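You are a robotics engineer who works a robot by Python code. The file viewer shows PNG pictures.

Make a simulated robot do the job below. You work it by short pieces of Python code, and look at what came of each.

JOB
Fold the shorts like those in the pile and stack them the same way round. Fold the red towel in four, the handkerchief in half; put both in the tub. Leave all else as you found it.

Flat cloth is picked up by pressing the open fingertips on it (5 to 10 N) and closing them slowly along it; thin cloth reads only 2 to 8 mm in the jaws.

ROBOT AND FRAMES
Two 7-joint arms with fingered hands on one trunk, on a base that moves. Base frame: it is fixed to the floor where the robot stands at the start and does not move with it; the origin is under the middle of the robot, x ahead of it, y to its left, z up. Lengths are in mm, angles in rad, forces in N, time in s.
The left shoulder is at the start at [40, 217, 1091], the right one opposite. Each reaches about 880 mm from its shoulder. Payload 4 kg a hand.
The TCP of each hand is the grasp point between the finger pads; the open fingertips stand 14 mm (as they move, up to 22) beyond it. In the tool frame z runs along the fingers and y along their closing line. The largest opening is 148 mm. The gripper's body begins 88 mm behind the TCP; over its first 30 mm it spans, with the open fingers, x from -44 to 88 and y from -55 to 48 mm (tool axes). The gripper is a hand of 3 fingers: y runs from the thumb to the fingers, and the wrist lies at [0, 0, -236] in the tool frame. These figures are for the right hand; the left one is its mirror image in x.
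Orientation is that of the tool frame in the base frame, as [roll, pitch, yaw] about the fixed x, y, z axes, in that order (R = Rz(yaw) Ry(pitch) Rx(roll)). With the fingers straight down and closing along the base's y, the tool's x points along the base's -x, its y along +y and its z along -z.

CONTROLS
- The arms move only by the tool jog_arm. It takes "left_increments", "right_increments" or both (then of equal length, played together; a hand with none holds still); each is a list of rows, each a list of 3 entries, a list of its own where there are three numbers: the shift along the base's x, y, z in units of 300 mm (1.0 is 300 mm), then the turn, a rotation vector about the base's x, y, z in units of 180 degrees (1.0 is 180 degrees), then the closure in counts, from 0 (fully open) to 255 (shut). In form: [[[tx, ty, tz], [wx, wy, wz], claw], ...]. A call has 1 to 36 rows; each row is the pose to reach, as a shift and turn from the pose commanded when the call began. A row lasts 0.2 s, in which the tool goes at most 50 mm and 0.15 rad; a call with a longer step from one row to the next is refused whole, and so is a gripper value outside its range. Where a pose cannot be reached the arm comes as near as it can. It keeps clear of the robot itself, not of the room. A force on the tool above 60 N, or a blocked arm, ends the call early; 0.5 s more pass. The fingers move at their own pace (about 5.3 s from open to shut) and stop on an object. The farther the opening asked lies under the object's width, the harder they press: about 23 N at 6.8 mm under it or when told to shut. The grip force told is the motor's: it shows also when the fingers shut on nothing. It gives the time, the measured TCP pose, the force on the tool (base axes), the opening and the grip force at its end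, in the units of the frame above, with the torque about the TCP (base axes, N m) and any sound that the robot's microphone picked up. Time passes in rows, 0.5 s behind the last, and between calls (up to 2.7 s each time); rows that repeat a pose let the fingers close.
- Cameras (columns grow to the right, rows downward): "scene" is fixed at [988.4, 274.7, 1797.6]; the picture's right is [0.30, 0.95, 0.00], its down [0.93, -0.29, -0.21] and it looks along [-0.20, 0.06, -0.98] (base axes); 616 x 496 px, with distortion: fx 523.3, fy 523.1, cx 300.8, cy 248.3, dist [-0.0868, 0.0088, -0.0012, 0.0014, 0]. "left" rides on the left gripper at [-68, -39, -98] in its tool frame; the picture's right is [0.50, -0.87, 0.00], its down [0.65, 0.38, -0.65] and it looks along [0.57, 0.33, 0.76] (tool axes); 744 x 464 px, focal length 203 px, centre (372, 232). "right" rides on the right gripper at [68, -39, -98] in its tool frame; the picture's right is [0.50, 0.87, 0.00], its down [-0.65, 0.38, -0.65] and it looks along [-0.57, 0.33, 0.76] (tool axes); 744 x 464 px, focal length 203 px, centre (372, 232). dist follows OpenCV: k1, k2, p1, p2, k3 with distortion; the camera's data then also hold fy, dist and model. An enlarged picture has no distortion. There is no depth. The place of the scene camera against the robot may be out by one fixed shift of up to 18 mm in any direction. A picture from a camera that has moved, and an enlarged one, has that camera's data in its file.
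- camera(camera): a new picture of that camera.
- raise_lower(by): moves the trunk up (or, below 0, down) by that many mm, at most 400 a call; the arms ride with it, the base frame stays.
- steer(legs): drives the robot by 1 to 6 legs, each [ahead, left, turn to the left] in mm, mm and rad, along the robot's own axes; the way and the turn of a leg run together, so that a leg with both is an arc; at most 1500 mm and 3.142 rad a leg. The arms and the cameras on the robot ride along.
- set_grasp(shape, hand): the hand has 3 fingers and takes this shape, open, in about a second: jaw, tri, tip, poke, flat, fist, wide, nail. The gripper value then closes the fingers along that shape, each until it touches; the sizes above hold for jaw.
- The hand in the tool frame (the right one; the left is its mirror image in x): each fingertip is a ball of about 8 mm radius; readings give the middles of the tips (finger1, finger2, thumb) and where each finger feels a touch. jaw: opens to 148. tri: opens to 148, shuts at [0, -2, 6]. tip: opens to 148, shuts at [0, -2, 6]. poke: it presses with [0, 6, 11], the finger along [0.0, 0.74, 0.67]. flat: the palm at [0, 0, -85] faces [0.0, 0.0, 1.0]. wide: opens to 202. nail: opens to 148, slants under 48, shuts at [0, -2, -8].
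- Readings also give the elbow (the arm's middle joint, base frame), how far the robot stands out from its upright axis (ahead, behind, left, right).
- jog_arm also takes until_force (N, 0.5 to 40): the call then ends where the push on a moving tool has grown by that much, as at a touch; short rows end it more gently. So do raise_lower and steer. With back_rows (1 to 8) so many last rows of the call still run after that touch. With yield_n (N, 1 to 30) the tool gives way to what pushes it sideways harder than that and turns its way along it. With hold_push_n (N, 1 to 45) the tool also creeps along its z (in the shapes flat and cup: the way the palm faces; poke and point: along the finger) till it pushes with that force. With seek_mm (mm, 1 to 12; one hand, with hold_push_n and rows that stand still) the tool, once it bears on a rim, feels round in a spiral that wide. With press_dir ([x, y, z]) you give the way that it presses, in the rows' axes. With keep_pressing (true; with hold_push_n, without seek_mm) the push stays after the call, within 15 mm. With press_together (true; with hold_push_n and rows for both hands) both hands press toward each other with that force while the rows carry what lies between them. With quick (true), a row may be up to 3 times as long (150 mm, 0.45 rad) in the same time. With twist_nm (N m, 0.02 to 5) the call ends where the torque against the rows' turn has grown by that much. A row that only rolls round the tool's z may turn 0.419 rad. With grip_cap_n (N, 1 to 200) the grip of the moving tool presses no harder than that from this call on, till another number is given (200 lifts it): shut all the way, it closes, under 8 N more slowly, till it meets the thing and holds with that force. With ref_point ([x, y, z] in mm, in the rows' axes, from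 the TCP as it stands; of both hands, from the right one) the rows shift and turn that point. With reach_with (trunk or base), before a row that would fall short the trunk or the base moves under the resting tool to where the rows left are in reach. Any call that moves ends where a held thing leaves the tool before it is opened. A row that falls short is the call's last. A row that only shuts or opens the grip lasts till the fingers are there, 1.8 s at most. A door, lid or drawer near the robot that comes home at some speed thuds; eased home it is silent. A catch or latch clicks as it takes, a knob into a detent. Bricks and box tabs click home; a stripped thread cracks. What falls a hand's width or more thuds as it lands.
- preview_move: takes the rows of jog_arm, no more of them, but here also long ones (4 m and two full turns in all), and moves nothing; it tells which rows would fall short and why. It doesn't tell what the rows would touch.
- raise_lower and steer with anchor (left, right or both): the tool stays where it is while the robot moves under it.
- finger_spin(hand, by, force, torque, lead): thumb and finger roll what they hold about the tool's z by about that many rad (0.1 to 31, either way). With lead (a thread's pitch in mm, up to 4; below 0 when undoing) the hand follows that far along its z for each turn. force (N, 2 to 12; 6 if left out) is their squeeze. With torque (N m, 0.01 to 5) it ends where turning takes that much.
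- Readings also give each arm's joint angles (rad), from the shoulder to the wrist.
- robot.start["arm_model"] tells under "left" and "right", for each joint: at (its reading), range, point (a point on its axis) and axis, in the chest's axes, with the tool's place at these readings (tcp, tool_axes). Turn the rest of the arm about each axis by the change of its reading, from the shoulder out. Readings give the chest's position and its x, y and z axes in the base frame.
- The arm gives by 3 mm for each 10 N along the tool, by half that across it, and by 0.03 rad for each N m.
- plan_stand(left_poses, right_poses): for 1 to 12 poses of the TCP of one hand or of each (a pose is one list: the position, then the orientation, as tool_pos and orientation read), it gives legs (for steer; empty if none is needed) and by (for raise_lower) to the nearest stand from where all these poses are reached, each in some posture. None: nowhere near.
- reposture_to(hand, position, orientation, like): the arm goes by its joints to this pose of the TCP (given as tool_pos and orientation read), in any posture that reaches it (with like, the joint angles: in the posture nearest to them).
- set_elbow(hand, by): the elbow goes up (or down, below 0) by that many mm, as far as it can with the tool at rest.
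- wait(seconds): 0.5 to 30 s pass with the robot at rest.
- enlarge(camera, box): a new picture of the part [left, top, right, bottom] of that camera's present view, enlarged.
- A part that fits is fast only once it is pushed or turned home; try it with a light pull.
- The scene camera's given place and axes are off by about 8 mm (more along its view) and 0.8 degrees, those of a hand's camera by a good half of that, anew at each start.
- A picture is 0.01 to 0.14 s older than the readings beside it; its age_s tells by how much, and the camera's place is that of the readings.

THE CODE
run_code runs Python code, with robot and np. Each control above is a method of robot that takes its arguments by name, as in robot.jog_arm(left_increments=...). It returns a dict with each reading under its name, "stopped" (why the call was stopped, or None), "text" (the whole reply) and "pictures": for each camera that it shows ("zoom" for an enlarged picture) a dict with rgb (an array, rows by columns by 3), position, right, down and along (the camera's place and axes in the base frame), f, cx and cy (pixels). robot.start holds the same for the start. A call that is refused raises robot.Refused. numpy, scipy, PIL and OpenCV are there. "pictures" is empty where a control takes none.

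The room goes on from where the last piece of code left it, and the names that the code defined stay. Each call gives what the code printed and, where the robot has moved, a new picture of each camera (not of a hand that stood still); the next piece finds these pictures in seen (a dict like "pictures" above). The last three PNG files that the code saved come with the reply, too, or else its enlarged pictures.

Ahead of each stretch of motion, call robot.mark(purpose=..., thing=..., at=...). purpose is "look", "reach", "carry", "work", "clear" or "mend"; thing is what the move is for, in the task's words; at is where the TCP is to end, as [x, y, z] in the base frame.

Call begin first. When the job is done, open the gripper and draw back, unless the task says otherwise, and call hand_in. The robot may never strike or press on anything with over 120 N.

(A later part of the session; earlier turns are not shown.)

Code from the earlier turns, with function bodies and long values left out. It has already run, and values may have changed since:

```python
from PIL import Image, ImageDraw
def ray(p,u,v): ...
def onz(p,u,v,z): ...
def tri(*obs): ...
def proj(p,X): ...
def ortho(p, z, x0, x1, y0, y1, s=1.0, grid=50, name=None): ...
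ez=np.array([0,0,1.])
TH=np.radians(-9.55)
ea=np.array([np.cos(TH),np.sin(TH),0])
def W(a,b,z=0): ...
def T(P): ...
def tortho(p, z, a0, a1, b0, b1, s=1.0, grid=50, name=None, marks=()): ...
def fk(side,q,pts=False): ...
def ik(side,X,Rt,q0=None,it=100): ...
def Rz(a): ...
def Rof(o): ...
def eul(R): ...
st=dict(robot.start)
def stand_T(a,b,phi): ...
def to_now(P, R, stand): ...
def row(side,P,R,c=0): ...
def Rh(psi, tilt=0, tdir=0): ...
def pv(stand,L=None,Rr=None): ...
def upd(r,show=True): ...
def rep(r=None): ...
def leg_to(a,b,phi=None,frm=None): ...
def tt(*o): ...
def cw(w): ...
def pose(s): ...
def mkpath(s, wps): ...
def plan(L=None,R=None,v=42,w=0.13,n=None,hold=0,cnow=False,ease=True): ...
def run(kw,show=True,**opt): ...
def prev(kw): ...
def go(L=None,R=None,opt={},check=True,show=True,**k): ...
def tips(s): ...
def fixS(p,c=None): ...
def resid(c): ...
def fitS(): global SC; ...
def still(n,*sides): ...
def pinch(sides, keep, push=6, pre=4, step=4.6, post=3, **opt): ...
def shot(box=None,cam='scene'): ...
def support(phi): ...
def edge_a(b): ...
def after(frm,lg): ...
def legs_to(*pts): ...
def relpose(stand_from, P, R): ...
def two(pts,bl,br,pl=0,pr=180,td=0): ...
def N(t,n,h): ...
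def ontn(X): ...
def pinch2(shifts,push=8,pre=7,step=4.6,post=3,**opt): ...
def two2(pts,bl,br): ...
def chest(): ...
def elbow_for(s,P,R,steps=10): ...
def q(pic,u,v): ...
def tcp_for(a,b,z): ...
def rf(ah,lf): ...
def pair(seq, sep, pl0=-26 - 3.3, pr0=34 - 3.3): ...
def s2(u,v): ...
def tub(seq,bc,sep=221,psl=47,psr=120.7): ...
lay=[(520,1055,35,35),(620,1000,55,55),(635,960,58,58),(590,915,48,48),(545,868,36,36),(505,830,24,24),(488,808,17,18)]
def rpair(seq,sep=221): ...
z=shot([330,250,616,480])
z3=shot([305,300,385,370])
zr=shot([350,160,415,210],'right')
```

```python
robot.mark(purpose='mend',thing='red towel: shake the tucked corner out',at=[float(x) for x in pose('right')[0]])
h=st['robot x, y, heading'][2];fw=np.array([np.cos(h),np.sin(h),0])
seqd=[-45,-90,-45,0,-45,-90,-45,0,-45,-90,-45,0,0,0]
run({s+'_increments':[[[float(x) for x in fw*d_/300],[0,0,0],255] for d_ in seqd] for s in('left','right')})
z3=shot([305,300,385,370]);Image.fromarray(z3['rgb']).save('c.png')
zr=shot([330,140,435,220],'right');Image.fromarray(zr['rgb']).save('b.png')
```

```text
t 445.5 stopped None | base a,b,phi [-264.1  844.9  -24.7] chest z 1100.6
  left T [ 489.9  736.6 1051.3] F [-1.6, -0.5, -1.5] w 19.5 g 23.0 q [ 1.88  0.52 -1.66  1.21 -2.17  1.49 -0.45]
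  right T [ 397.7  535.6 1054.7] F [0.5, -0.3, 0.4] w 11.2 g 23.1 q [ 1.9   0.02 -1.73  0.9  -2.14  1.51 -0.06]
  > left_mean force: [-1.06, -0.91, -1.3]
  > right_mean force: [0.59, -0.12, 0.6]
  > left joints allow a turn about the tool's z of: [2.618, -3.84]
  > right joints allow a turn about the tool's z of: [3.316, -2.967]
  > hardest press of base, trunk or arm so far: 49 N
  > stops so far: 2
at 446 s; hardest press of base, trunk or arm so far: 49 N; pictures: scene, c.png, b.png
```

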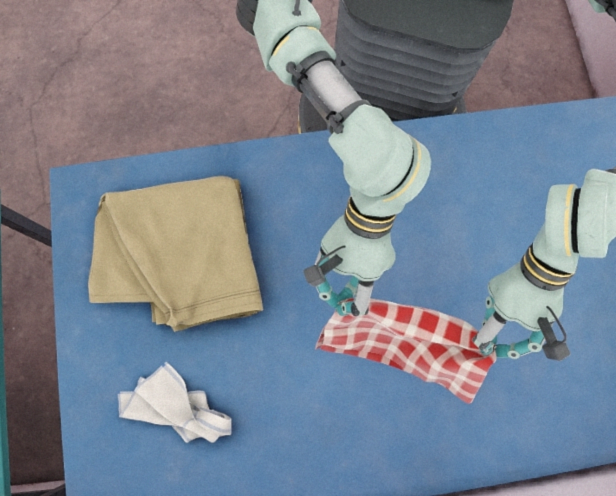

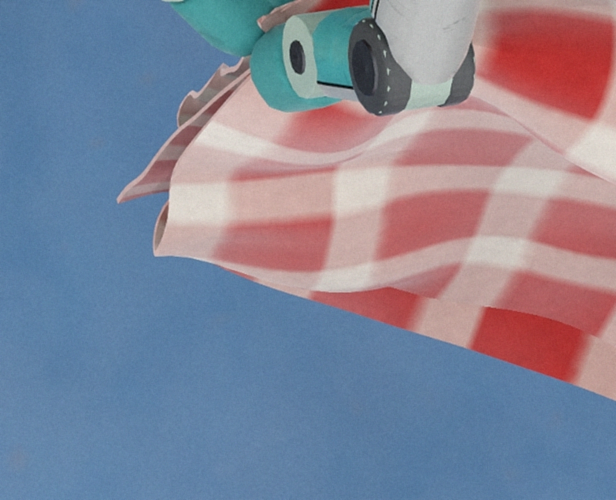

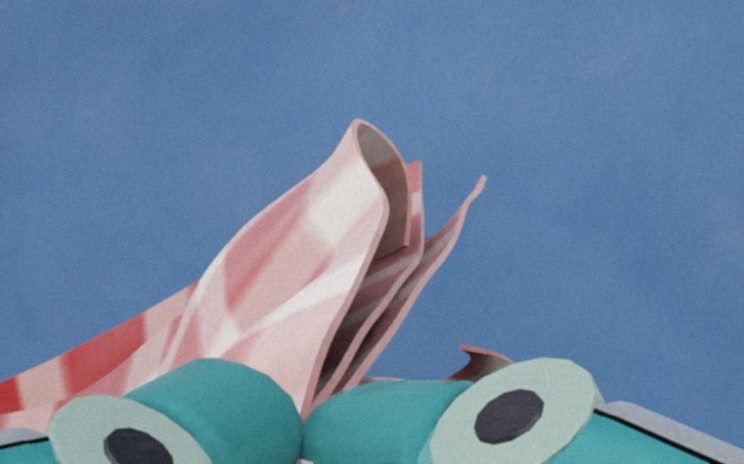

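```python
seqd=[-70,-130,-20,-70,-130,-10,-70,-130,-10,-40,-20,0,0,0,0]
run({s+'_increments':[[[float(x) for x in fw*d_/300],[0,0,0],255] for d_ in seqd] for s in('left','right')},quick=True)
z3=shot([300,295,390,375]);Image.fromarray(z3['rgb']).save('c.png')
zr=shot([330,140,435,220],'right');Image.fromarray(zr['rgb']).save('b.png')
```

```text
t 453.6 stopped None | base a,b,phi [-264.1  844.9  -24.7] chest z 1101.8
  left T [ 489.9  736.3 1051.2] F [-1.6, -0.4, -1.1] w 19.5 g 22.3 q [ 1.88  0.52 -1.66  1.21 -2.17  1.48 -0.45]
  right T [ 397.5  535.4 1054.9] F [0.1, 0.0, -0.1] w 10.9 g 23.2 q [ 1.9   0.02 -1.72  0.9  -2.15  1.51 -0.06]
  > left_mean force: [-1.39, -0.63, -1.64]
  > right_mean force: [0.36, 0.07, 0.17]
  > left joints allow a turn about the tool's z of: [2.618, -3.84]
  > right joints allow a turn about the tool's z of: [3.316, -2.967]
  > hardest press of base, trunk or arm so far: 49 N
  > stops so far: 2
at 454 s; hardest press of base, trunk or arm so far: 49 N; pictures: scene, c.png, b.png
```

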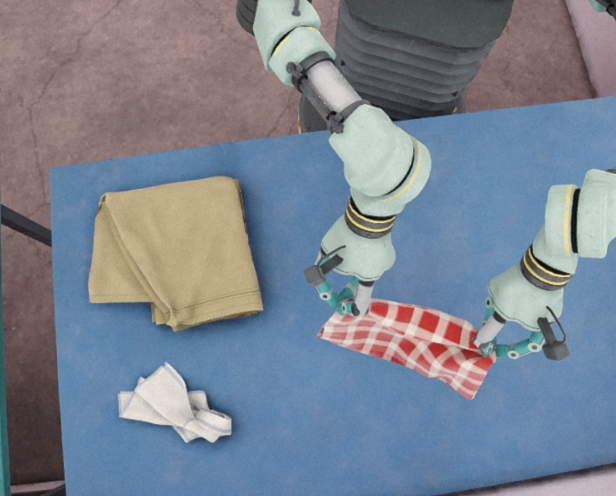

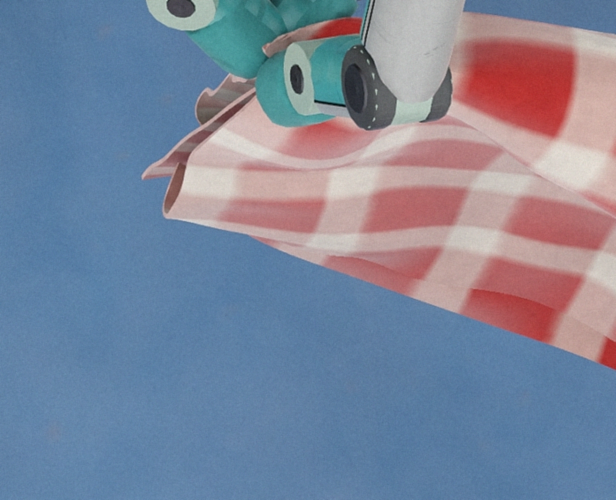

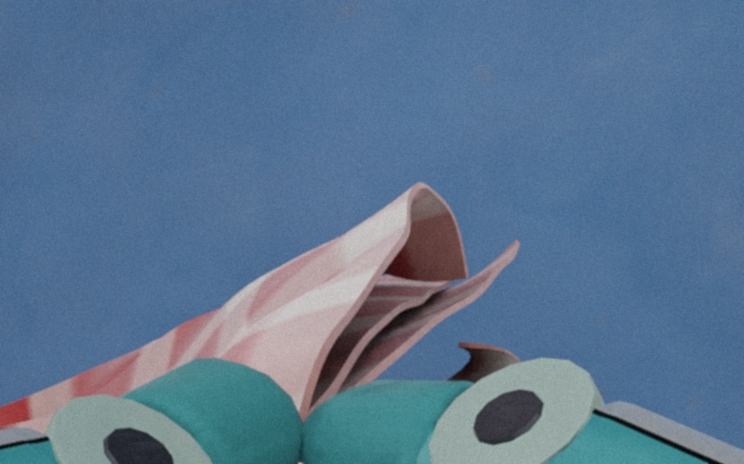

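```python
z3=shot([300,295,390,375]);Image.fromarray(z3['rgb']).resize((1232,1000),Image.LANCZOS).save('c.png')
zr=shot([330,140,435,220],'right');Image.fromarray(zr['rgb']).save('b.png')
zl=shot([320,120,680,340],'left');Image.fromarray(zl['rgb']).save('a.png')
```

```text
at 457 s; hardest press of base, trunk or arm so far: 49 N; pictures: c.png, b.png, a.png
```

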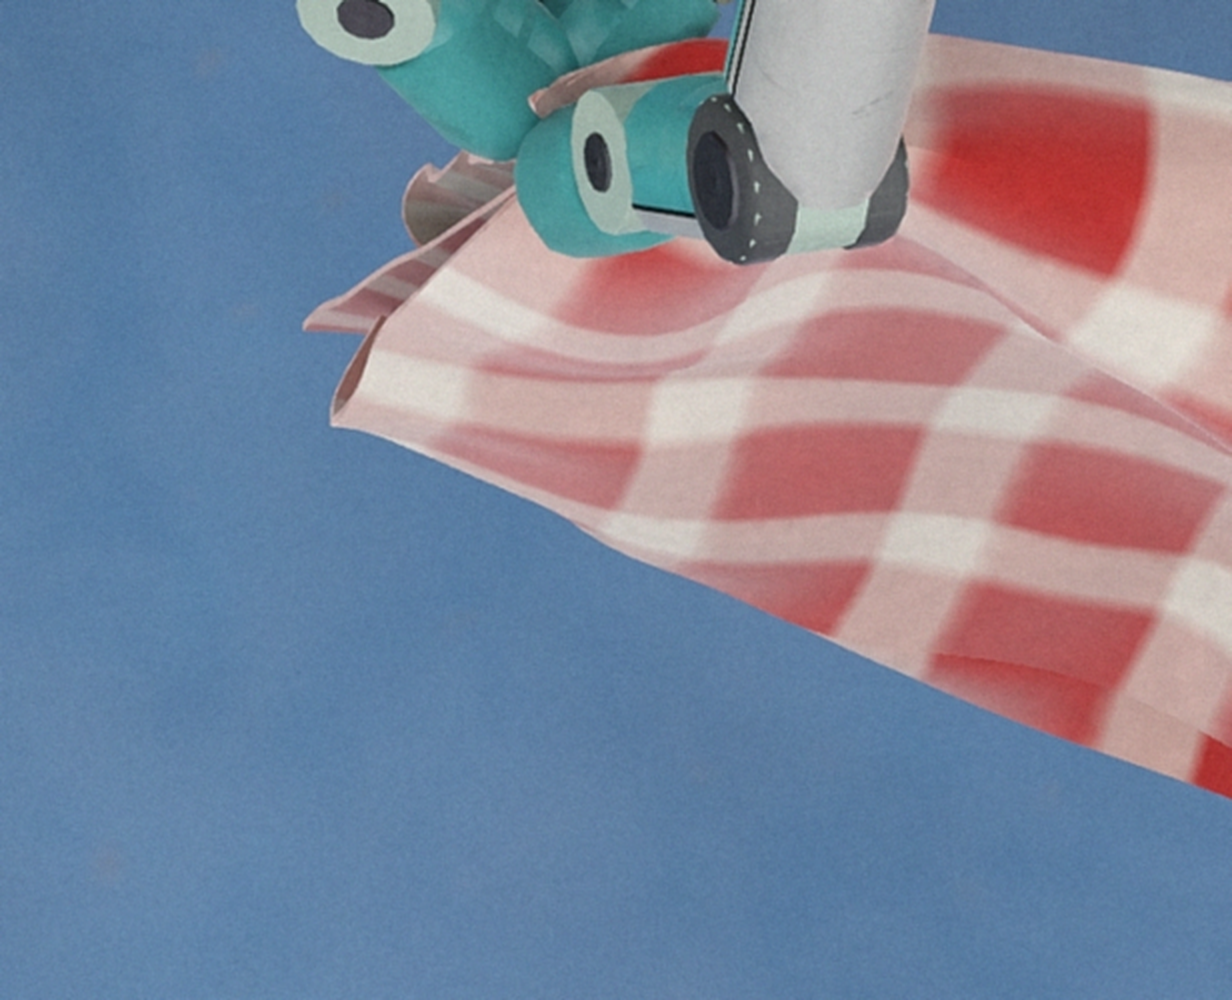

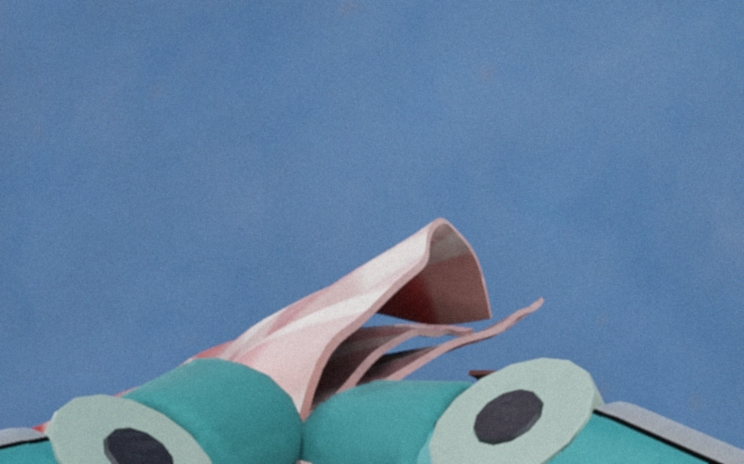

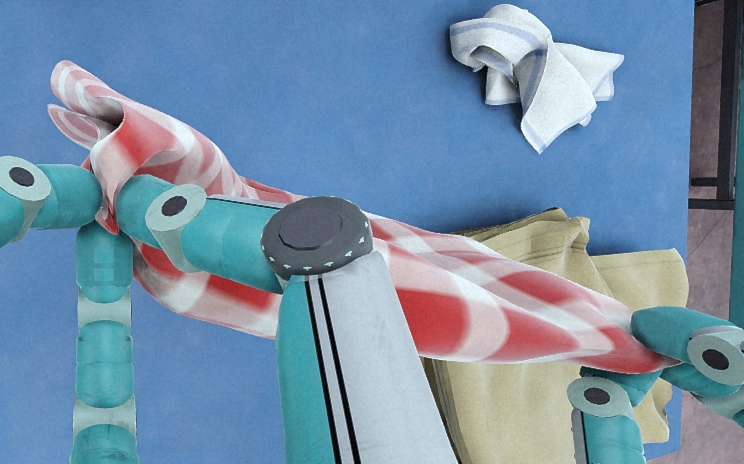

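```python
seqd=[-85,-85,0,0,-85,-85,0,0,0,0]
t0=st['t']
run({s+'_increments':[[[0,0,d_/300],[0,0,0],255] for d_ in seqd] for s in('left','right')},quick=True)
z3=shot([300,295,390,375]);Image.fromarray(z3['rgb']).save('c.png')
zr=shot([330,140,435,220],'right');Image.fromarray(zr['rgb']).save('b.png')
```

```text
t 459.5 stopped None | base a,b,phi [-264.1  844.9  -24.7] chest z 1101.8
  left T [ 489.1  736.6 1052.1] F [-1.0, 0.0, -1.8] w 19.5 g 23.3 q [ 1.88  0.52 -1.67  1.21 -2.16  1.48 -0.45]
  right T [ 396.5  535.3 1055.5] F [0.1, 0.5, 0.0] w 10.9 g 23.0 q [ 1.91  0.02 -1.74  0.91 -2.13  1.5  -0.05]
  > left_mean force: [-1.35, -0.45, -1.42]
  > right_mean force: [0.11, 0.1, 0.53]
  > left joints allow a turn about the tool's z of: [2.618, -3.84]
  > right joints allow a turn about the tool's z of: [3.316, -2.967]
  > hardest press of base, trunk or arm so far: 49 N
  > stops so far: 2
at 460 s; hardest press of base, trunk or arm so far: 49 N; pictures: scene, c.png, b.png
```

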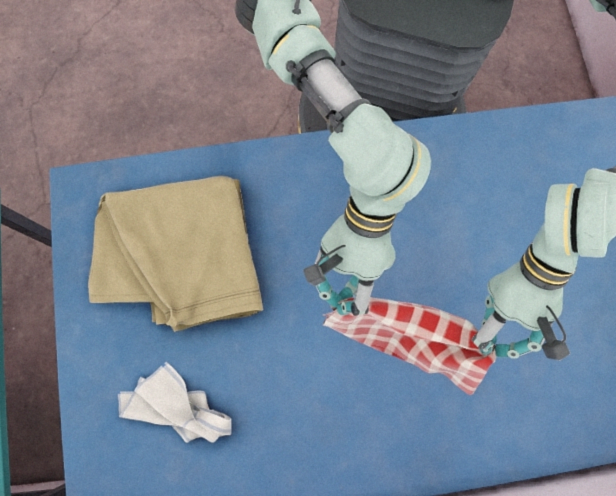

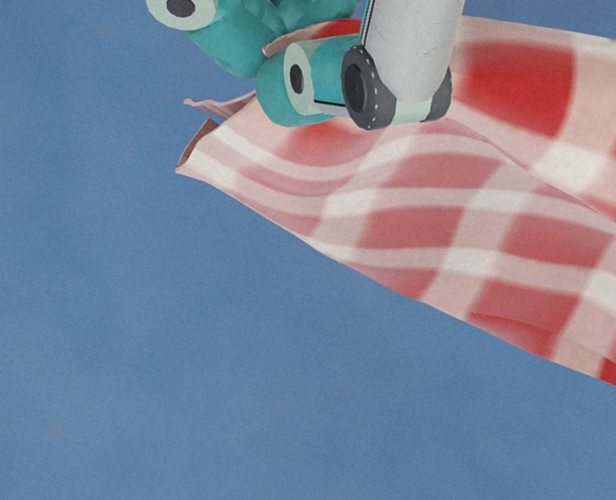

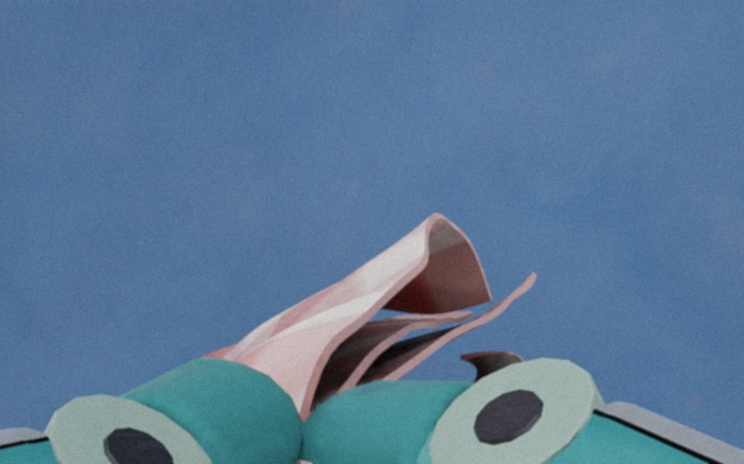

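```python
robot.mark(purpose='mend',thing='red towel: lay it down to straighten the corner',at=[float(x) for x in W(*rf(455,105),804)])
go(**rpair([(700,105,985,33,33),(665,105,945,30,31),(605,105,908,24,30),(540,105,865,16,29),(485,105,826,9,27),(455,105,804,6,26)]),v=20)
p=shot();tortho(p,795,80,440,520,920,s=2.5,name='o.png');
z3=shot([315,215,395,295]);Image.fromarray(z3['rgb']).save('c.png')
zr=shot([150,0,450,190],'right');Image.fromarray(zr['rgb']).save('b.png')
```

```text
preview 21 rows: every row is in reach
t 465.5 stopped None | base a,b,phi [-264.   844.9  -24.7] chest z 1101.7
  left T [239.7 850.5 804.3] F [0.7, -0.5, -0.3] w 19.5 g 23.3 q [ 1.59  0.83 -1.8   2.06 -2.25  1.6   0.05]
  right T [147.6 650.5 803.3] F [0.2, -0.3, 0.7] w 10.9 g 23.6 q [ 1.62  0.19 -1.93  2.09 -2.67  1.71  0.95]
  > left joints allow a turn about the tool's z of: [3.316, -3.491]
  > right joints allow a turn about the tool's z of: [2.269, -4.712]
  > hardest press of base, trunk or arm so far: 49 N
  > stops so far: 2
at 466 s; hardest press of base, trunk or arm so far: 49 N; pictures: scene, right, left, o.png, c.png, b.png
```

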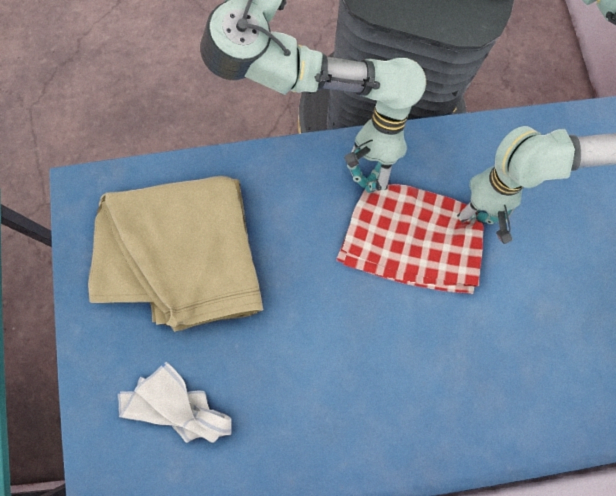

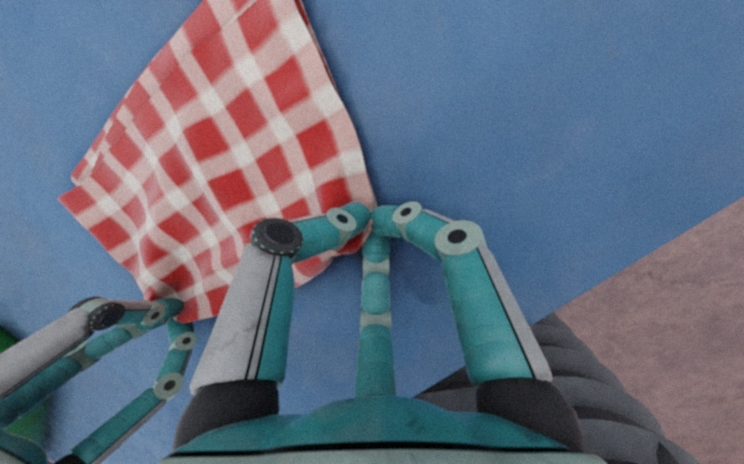

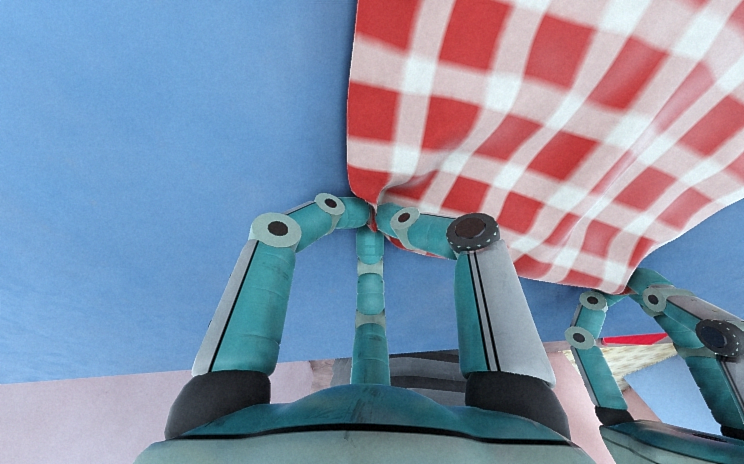

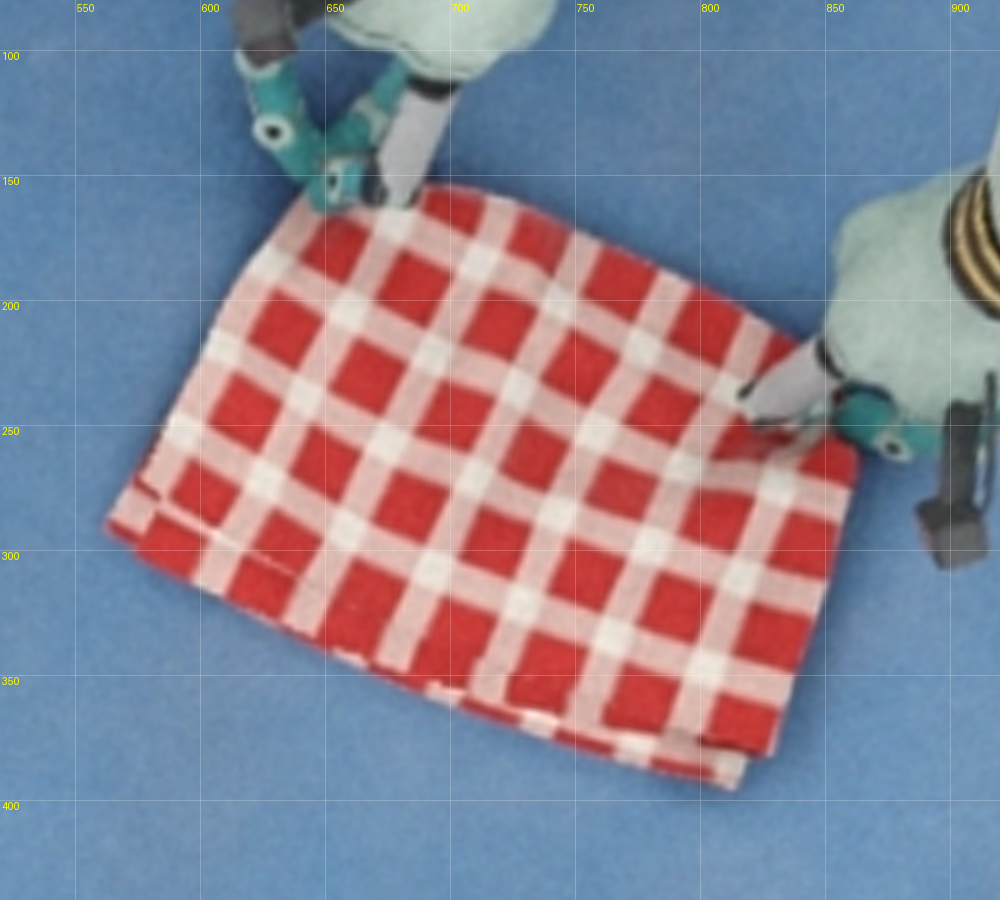

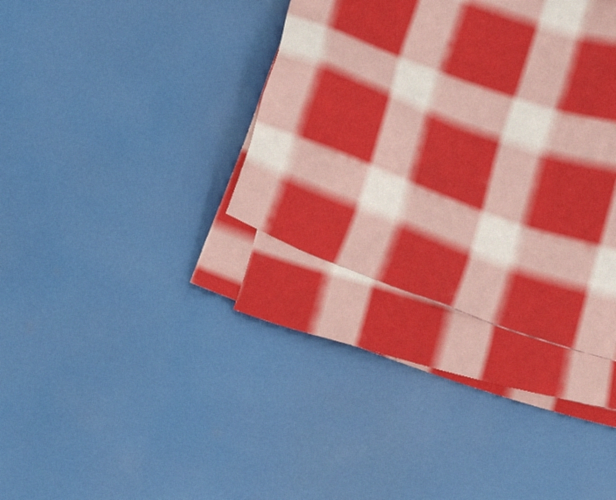

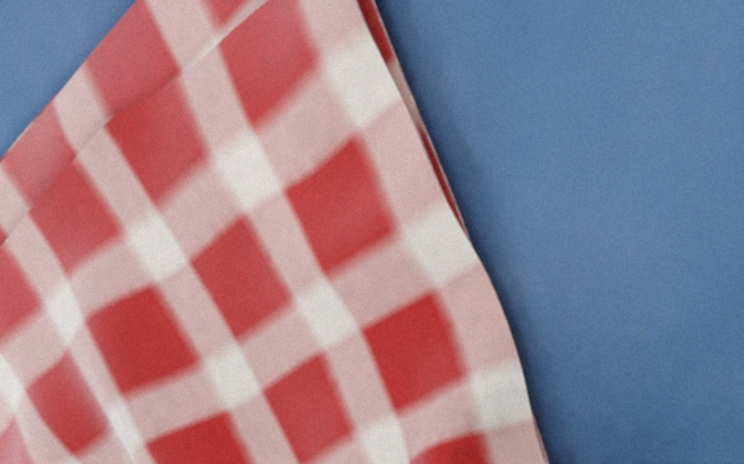

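```python
robot.mark(purpose='carry',thing='folded red towel to the tub',at=[float(x) for x in W(488,1370,808)])
go(**rpair([(475,105,840,8,26),(545,105,925,17,27),(640,105,1010,27,30),(730,105,1058,35,35)]),v=28,show=False)
lg=legs_to((-245,1010,-8),(-212,1250,0))
```

```text
preview 16 rows: every row is in reach
leg [-28.15 164.41   0.29] clearance [29. 28. 28. 28. 29. 31. 34. 37. 41. 45.]
leg [ 16.19 241.91   0.14] clearance [42. 40. 39. 37. 36. 36. 35. 35. 36. 37.]
at 470 s; hardest press of base, trunk or arm so far: 49 N; pictures: scene, right, left
```

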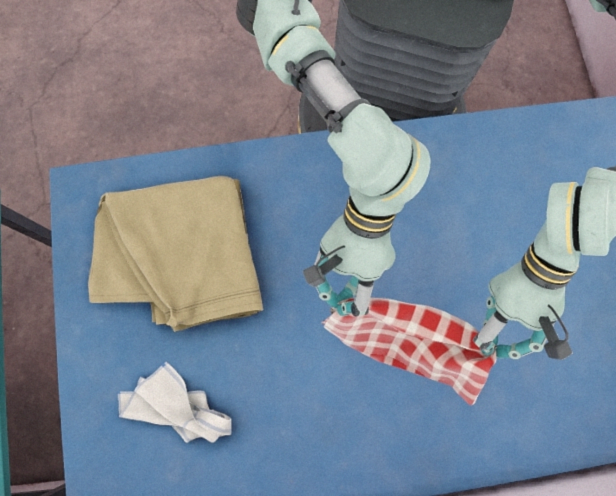

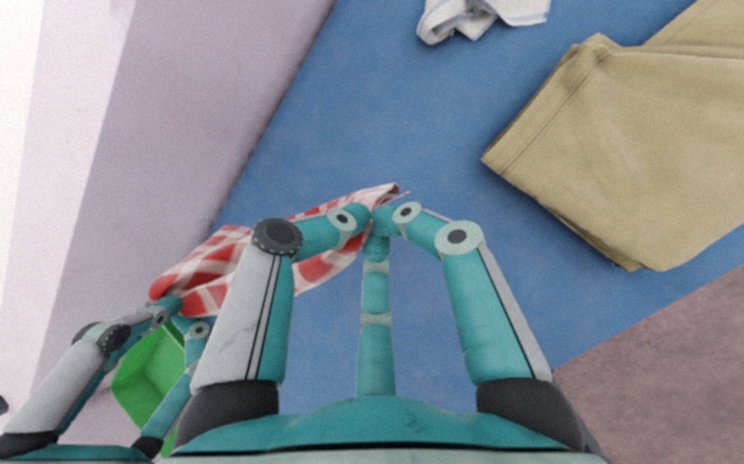

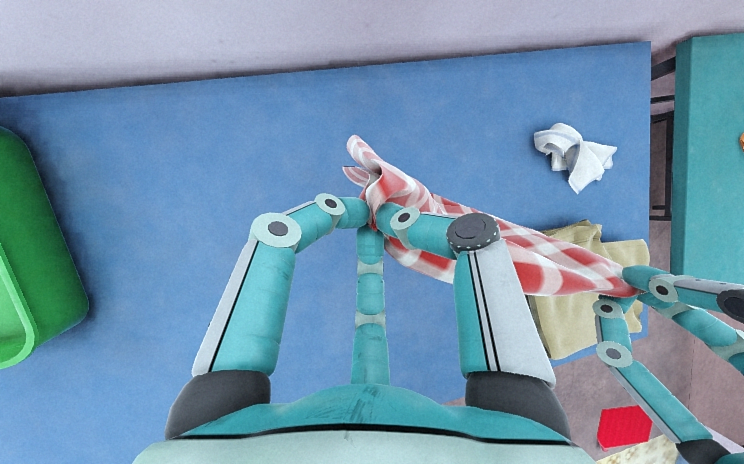

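```python
l1=legs_to((-214,1250,0))
l2=legs_to((-255,1010,-8),(-214,1250,0))
upd(robot.steer(legs=l2))
print(T(st['left_elbow']))
```

```text
leg [-37.81 409.63   0.43] clearance [22. 15. 10.  8.  8.  9. 14. 20. 28. 39.]
leg [-37.79 161.59   0.29] clearance [30. 30. 31. 32. 34. 37. 41. 45. 50. 55.]
leg [ 24.18 242.47   0.14] clearance [52. 49. 46. 44. 42. 41. 40. 39. 39. 39.]
t 475.0 stopped None | base a,b,phi [-211.6 1249.9    0. ] chest z 1101.7
  left T [ 517.6 1471.3 1056.5] F [-1.3, -1.1, -1.3] w 19.2 g 22.8 q [ 1.88  0.52 -1.65  1.2  -2.18  1.5  -0.46]
  right T [ 517.7 1250.3 1057.7] F [0.4, 0.0, 0.7] w 10.9 g 22.9 q [ 1.9   0.02 -1.72  0.89 -2.14  1.51 -0.07]
  > hardest press of base, trunk or arm so far: 49 N
  > stops so far: 2
[ 145.561 1621.116 1202.   ]
at 475 s; hardest press of base, trunk or arm so far: 49 N; pictures: scene, right, left
```

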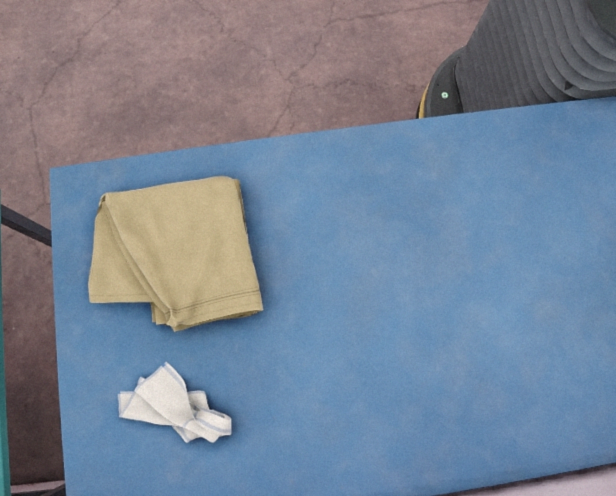

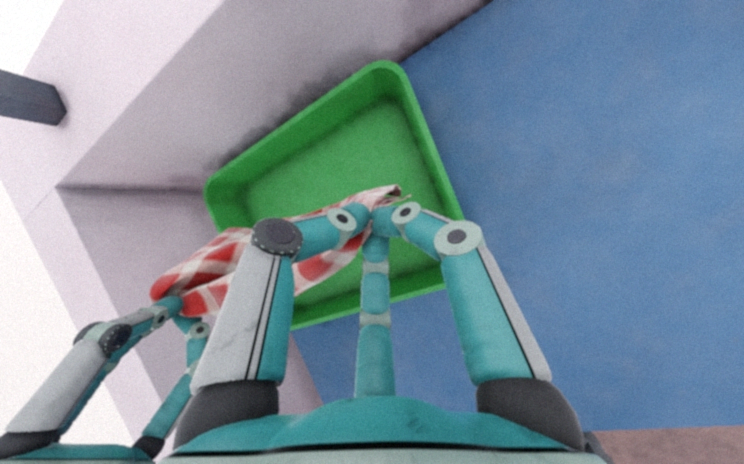

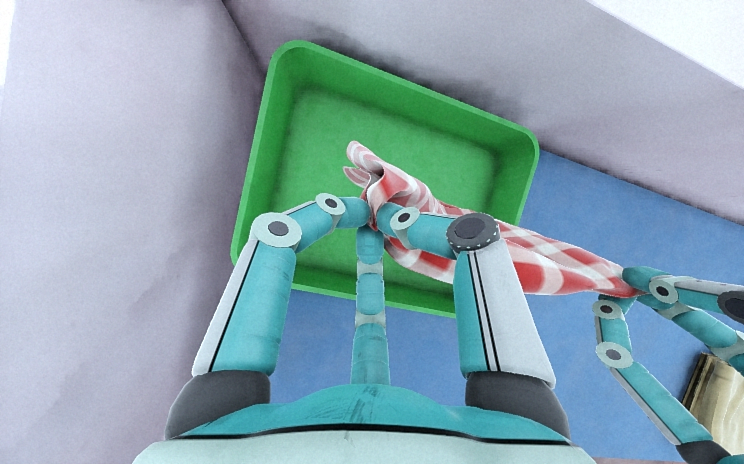

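```python
pl=shot(None,'left');pr=shot(None,'right')
ims=[]
for zz_ in (860,880):
    a=tortho(pl,zz_,330,800,1120,1720,s=1.0);b=tortho(pr,zz_,330,800,1120,1720,s=1.0);ims.append(np.hstack([a,b]))
Image.fromarray(np.vstack(ims)).save('o.png')
a=tortho(pl,786,330,800,1120,1720,s=1.0);b=tortho(pr,786,330,800,1120,1720,s=1.0);Image.fromarray(np.hstack([a,b])).save('f.png')
print(T(pl['position']),T(pr['position']))
```

```text
[ 522.744 1490.585 1180.4  ] [ 518.389 1210.278 1176.8  ]
at 476 s; hardest press of base, trunk or arm so far: 49 N; pictures: o.png, f.png
```

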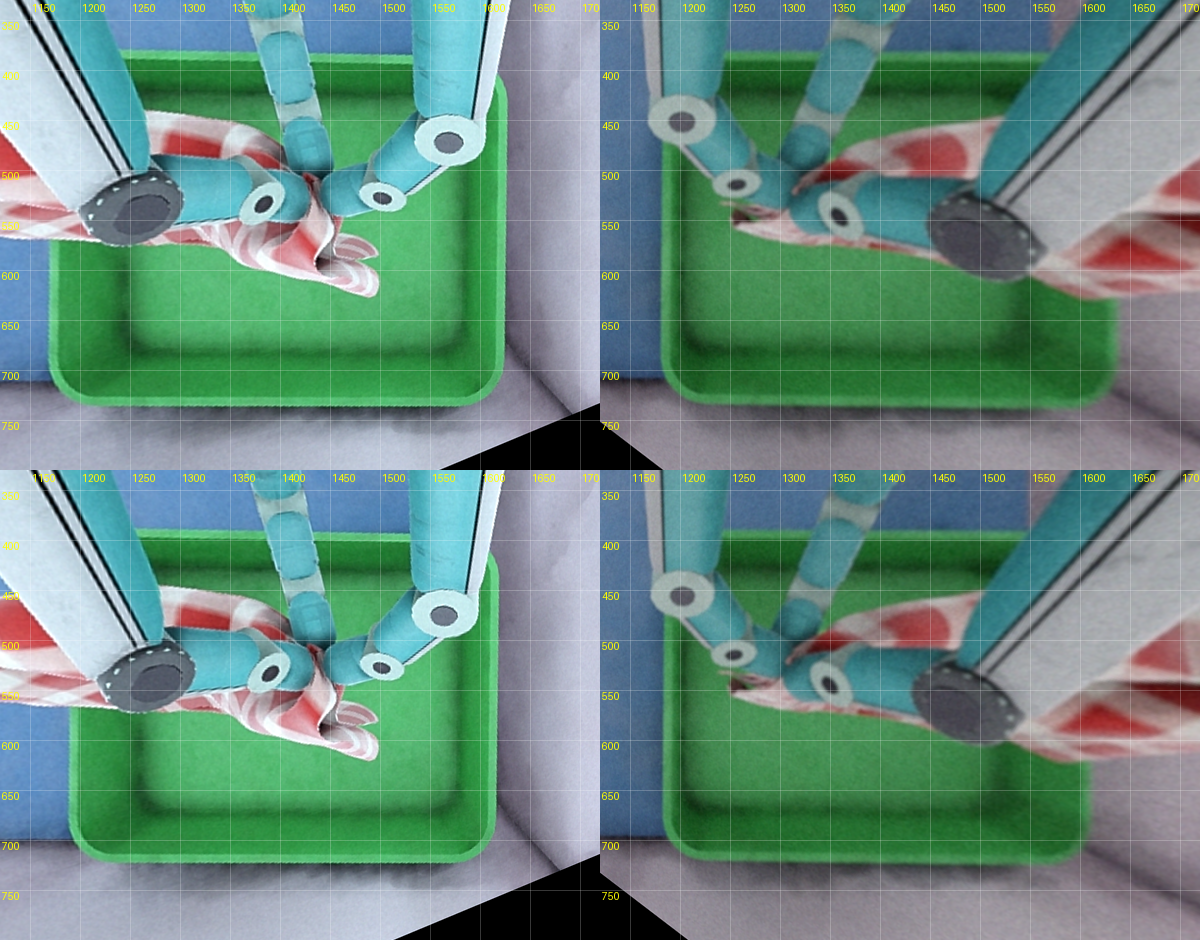

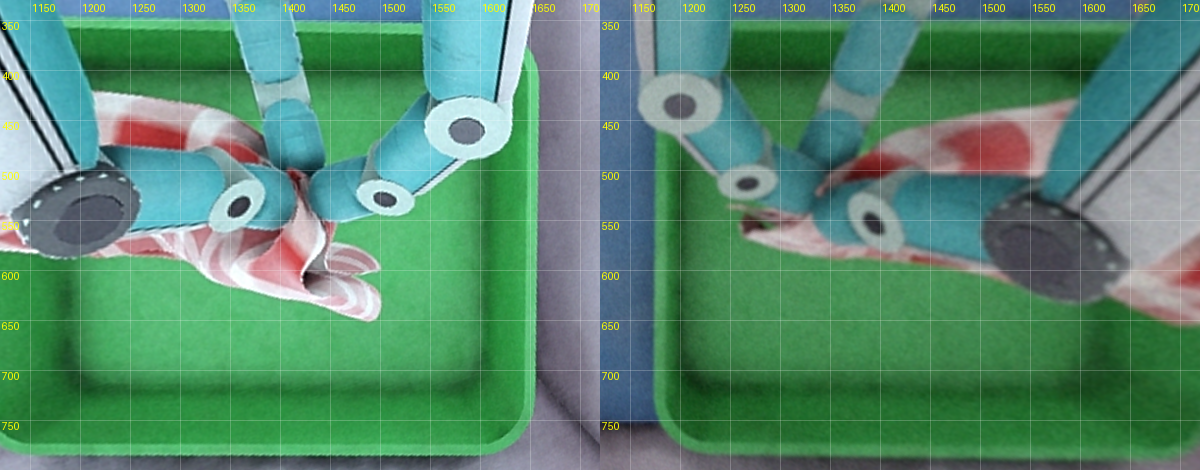

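```python
lay=[(590,1020,42,50),(632,975,47,60),(630,952,46,59),(582,922,36,44),(546,885,27,34),(518,845,20,26),(503,820,17,22),(497,809,16,21)]
L,R=tub(lay,1388)
L=[(P,Rm,None) for P,Rm in L];R=[(P,Rm,None) for P,Rm in R]
kw=plan(L=L,R=R,v=18,w=0.1);prev(kw)
for P,Rm,_ in L: print(elbow_for('left',P,Rm))
print(st['stands out'])
```

```text
preview 23 rows: every row is in reach
(array([ 171., 1591., 1156.]), array([ 1.73,  0.42, -1.59,  0.87, -2.18,  1.23, -0.57]), np.float64(0.0))
(array([ 186., 1554., 1118.]), array([ 1.61,  0.32, -1.52,  0.63, -2.17,  1.01, -0.61]), np.float64(0.1))
(array([ 187., 1554., 1107.]), array([ 1.58,  0.32, -1.52,  0.63, -2.17,  0.99, -0.6 ]), np.float64(0.1))
(array([ 178., 1585., 1110.]), array([ 1.6 ,  0.41, -1.6 ,  0.83, -2.16,  1.19, -0.57]), np.float64(0.1))
(array([ 176., 1591., 1105.]), array([ 1.59,  0.42, -1.64,  0.87, -2.11,  1.31, -0.61]), np.float64(0.1))
(array([ 175., 1592., 1092.]), array([ 1.55,  0.43, -1.67,  0.88, -2.07,  1.37, -0.65]), np.float64(0.1))
(array([ 174., 1594., 1081.]), array([ 1.52,  0.43, -1.68,  0.89, -2.06,  1.39, -0.65]), np.float64(0.1))
(array([ 173., 1596., 1076.]), array([ 1.51,  0.44, -1.69,  0.9 , -2.06,  1.39, -0.64]), np.float64(0.1))
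[760.0, 280.0, 440.0, 280.0]
at 476 s; hardest press of base, trunk or arm so far: 49 N; pictures: scene
```

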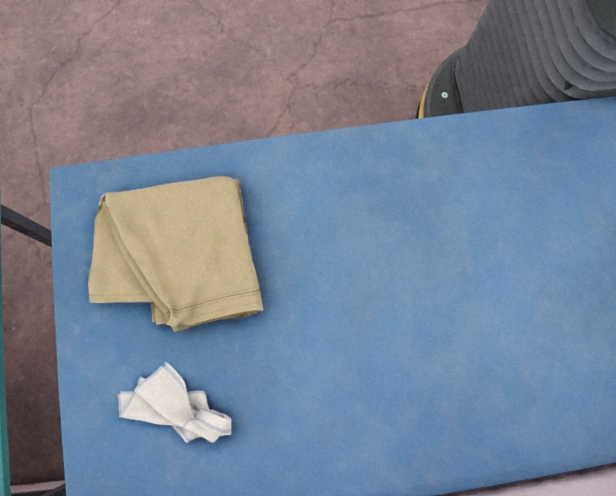

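```python
run(kw)
pl=shot(None,'left');pr=shot(None,'right')
a=tortho(pl,795,400,760,1170,1620,s=1.4);b=tortho(pr,795,400,760,1170,1620,s=1.4);Image.fromarray(np.hstack([a,b])).save('f.png')
```

```text
t 482.1 stopped None | base a,b,phi [-211.6 1249.8    0. ] chest z 1101.6
  left T [ 495.7 1497.4  809.9] F [0.6, -0.8, -1.4] w 19.0 g 22.7 q [ 1.52  0.46 -1.69  0.96 -2.07  1.39 -0.61]
  right T [ 497.  1276.1  809. ] F [0.2, -0.5, 0.8] w 10.7 g 23.2 q [ 1.5  -0.13 -1.75  0.62 -2.13  1.36 -0.09]
  > left joints allow a turn about the tool's z of: [2.443, -3.84]
  > right joints allow a turn about the tool's z of: [3.316, -2.967]
  > hardest press of base, trunk or arm so far: 49 N
  > stops so far: 2
at 482 s; hardest press of base, trunk or arm so far: 49 N; pictures: scene, right, left, f.png
```

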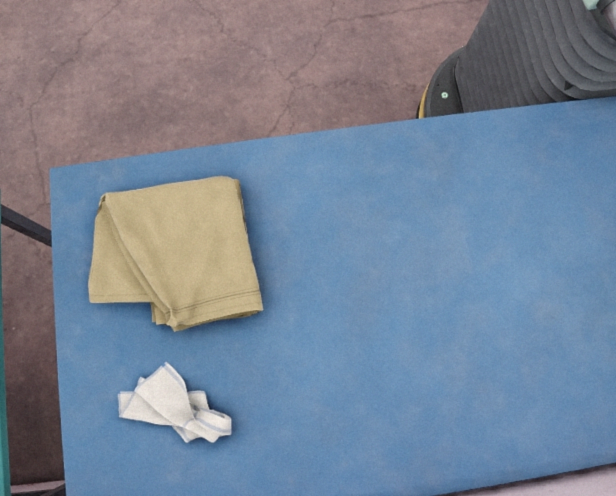

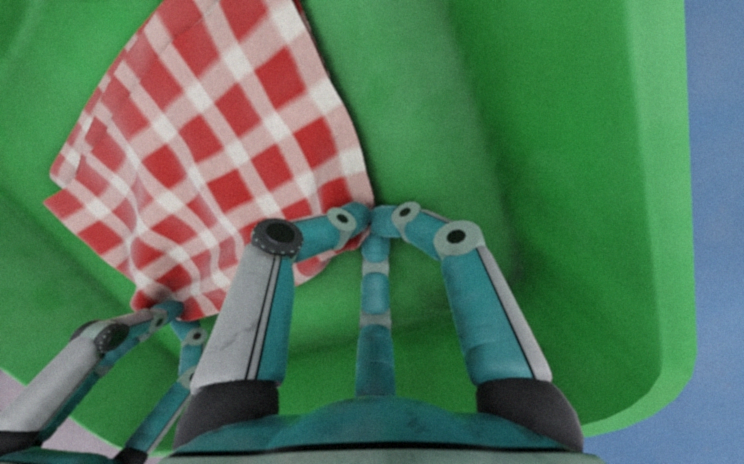

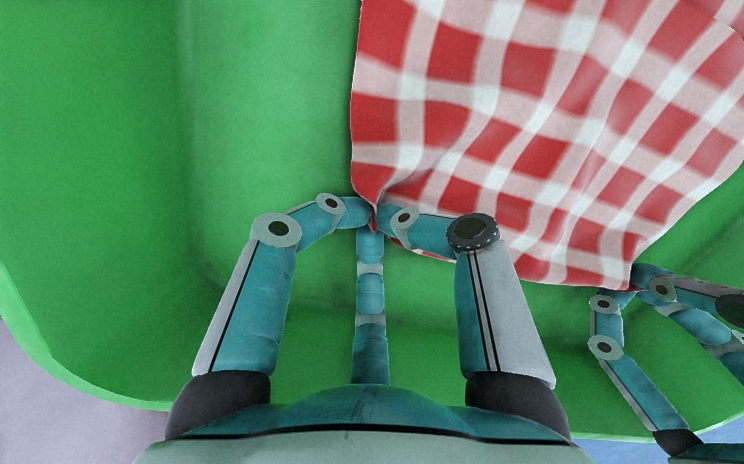

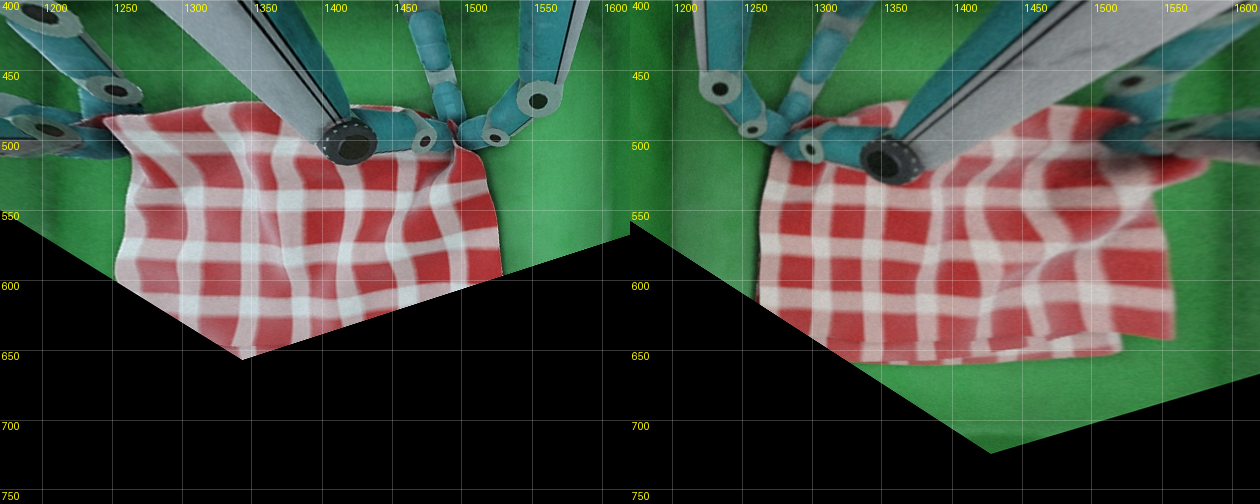

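```python
robot.mark(purpose='clear',thing='red towel in the tub',at=[float(x) for x in W(500,1340,1020)])
PL,RL=pose('left');PR,RR=pose('right')
run(plan(L=[(PL-ez*3,RL,cw(25)),(PL+ez*3,RL,cw(46))],R=[(PR-ez*3,RR,cw(22)),(PR+ez*3,RR,cw(44))],n=8,ease=False),show=False)
go(L=[(PL+ez*35-ea*6,RL,None),(W(498,1485,920),Rh(47,22),None),(W(505,1440,1020),Rh(47,32),None)],R=[(PR+ez*35-ea*6,RR,None),(W(498,1272,920),Rh(120,26),None),(W(505,1225,1020),Rh(120,34),None)],v=30)
pl=shot(None,'left');pr=shot(None,'right')
a=tortho(pl,795,400,760,1170,1620,s=1.4);b=tortho(pr,795,400,760,1170,1620,s=1.4);Image.fromarray(np.hstack([a,b])).save('f.png')
```

```text
preview 9 rows: every row is in reach
t 487.9 stopped None | base a,b,phi [-211.6 1249.8    0. ] chest z 1101.6
  left T [ 504.7 1440.3 1019.7] F [-0.3, -1.5, -0.6] w 44.2 g 0.1 q [ 1.84  0.48 -1.67  1.25 -2.19  1.51 -0.38]
  right T [ 504.5 1225.6 1019.4] F [-0.1, 0.0, 0.0] w 42.4 g 0.0 q [ 1.87  0.13 -1.74  1.1  -2.19  1.48  0.08]
  > left joints allow a turn about the tool's z of: [2.618, -3.665]
  > right joints allow a turn about the tool's z of: [3.142, -3.142]
  > hardest press of base, trunk or arm so far: 49 N
  > stops so far: 2
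at 488 s; hardest press of base, trunk or arm so far: 49 N; pictures: scene, right, left, f.png
```

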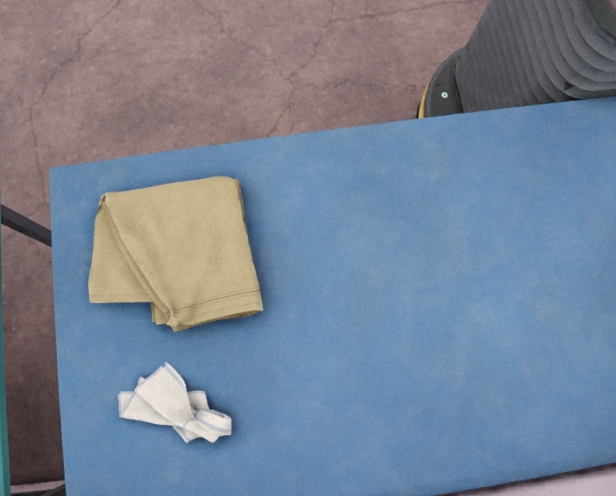

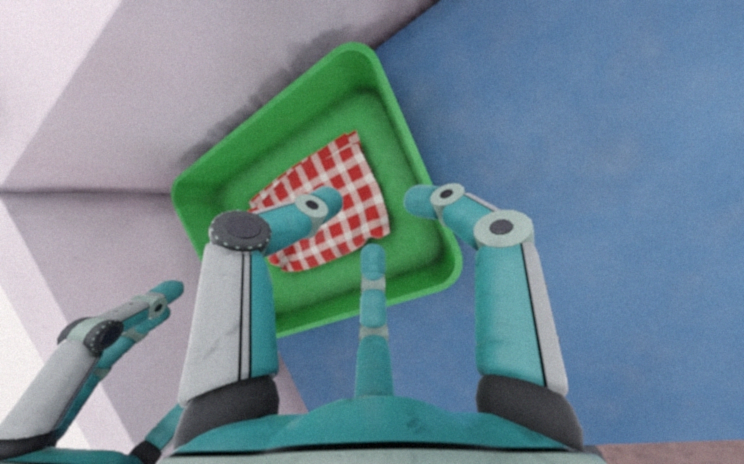

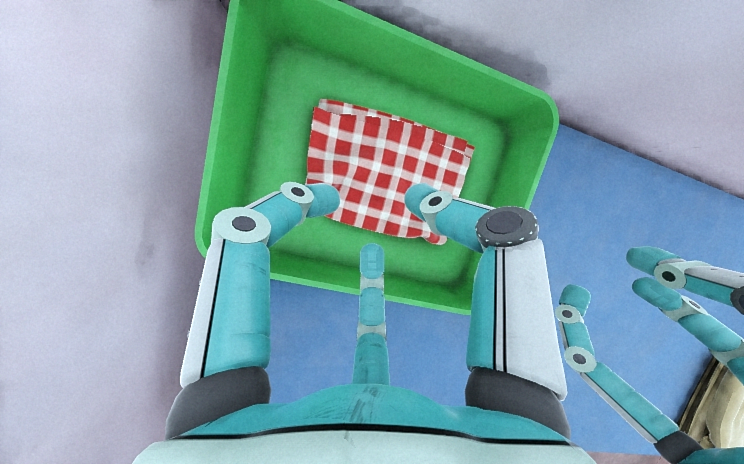

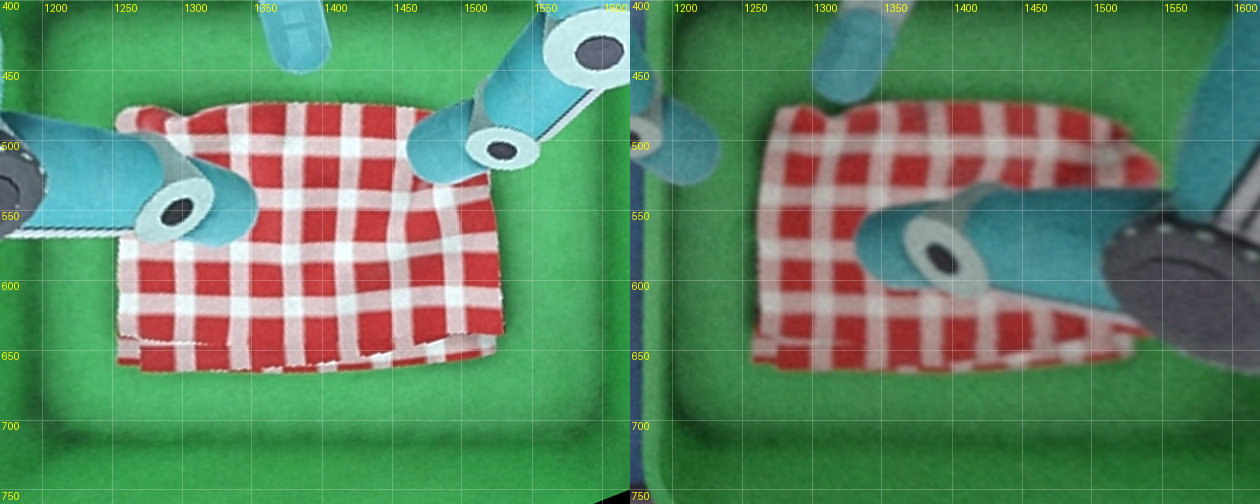

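```python
zl=shot([290,80,500,260],'left');Image.fromarray(zl['rgb']).save('a.png')
zh=shot([105,350,245,460]);Image.fromarray(zh['rgb']).resize((1232,1000),Image.LANCZOS).save('c.png')
tortho(zh,792,410,640,30,310,s=4,grid=20,name='o.png');
```

```text
at 488 s; hardest press of base, trunk or arm so far: 49 N; pictures: a.png, c.png, o.png
```

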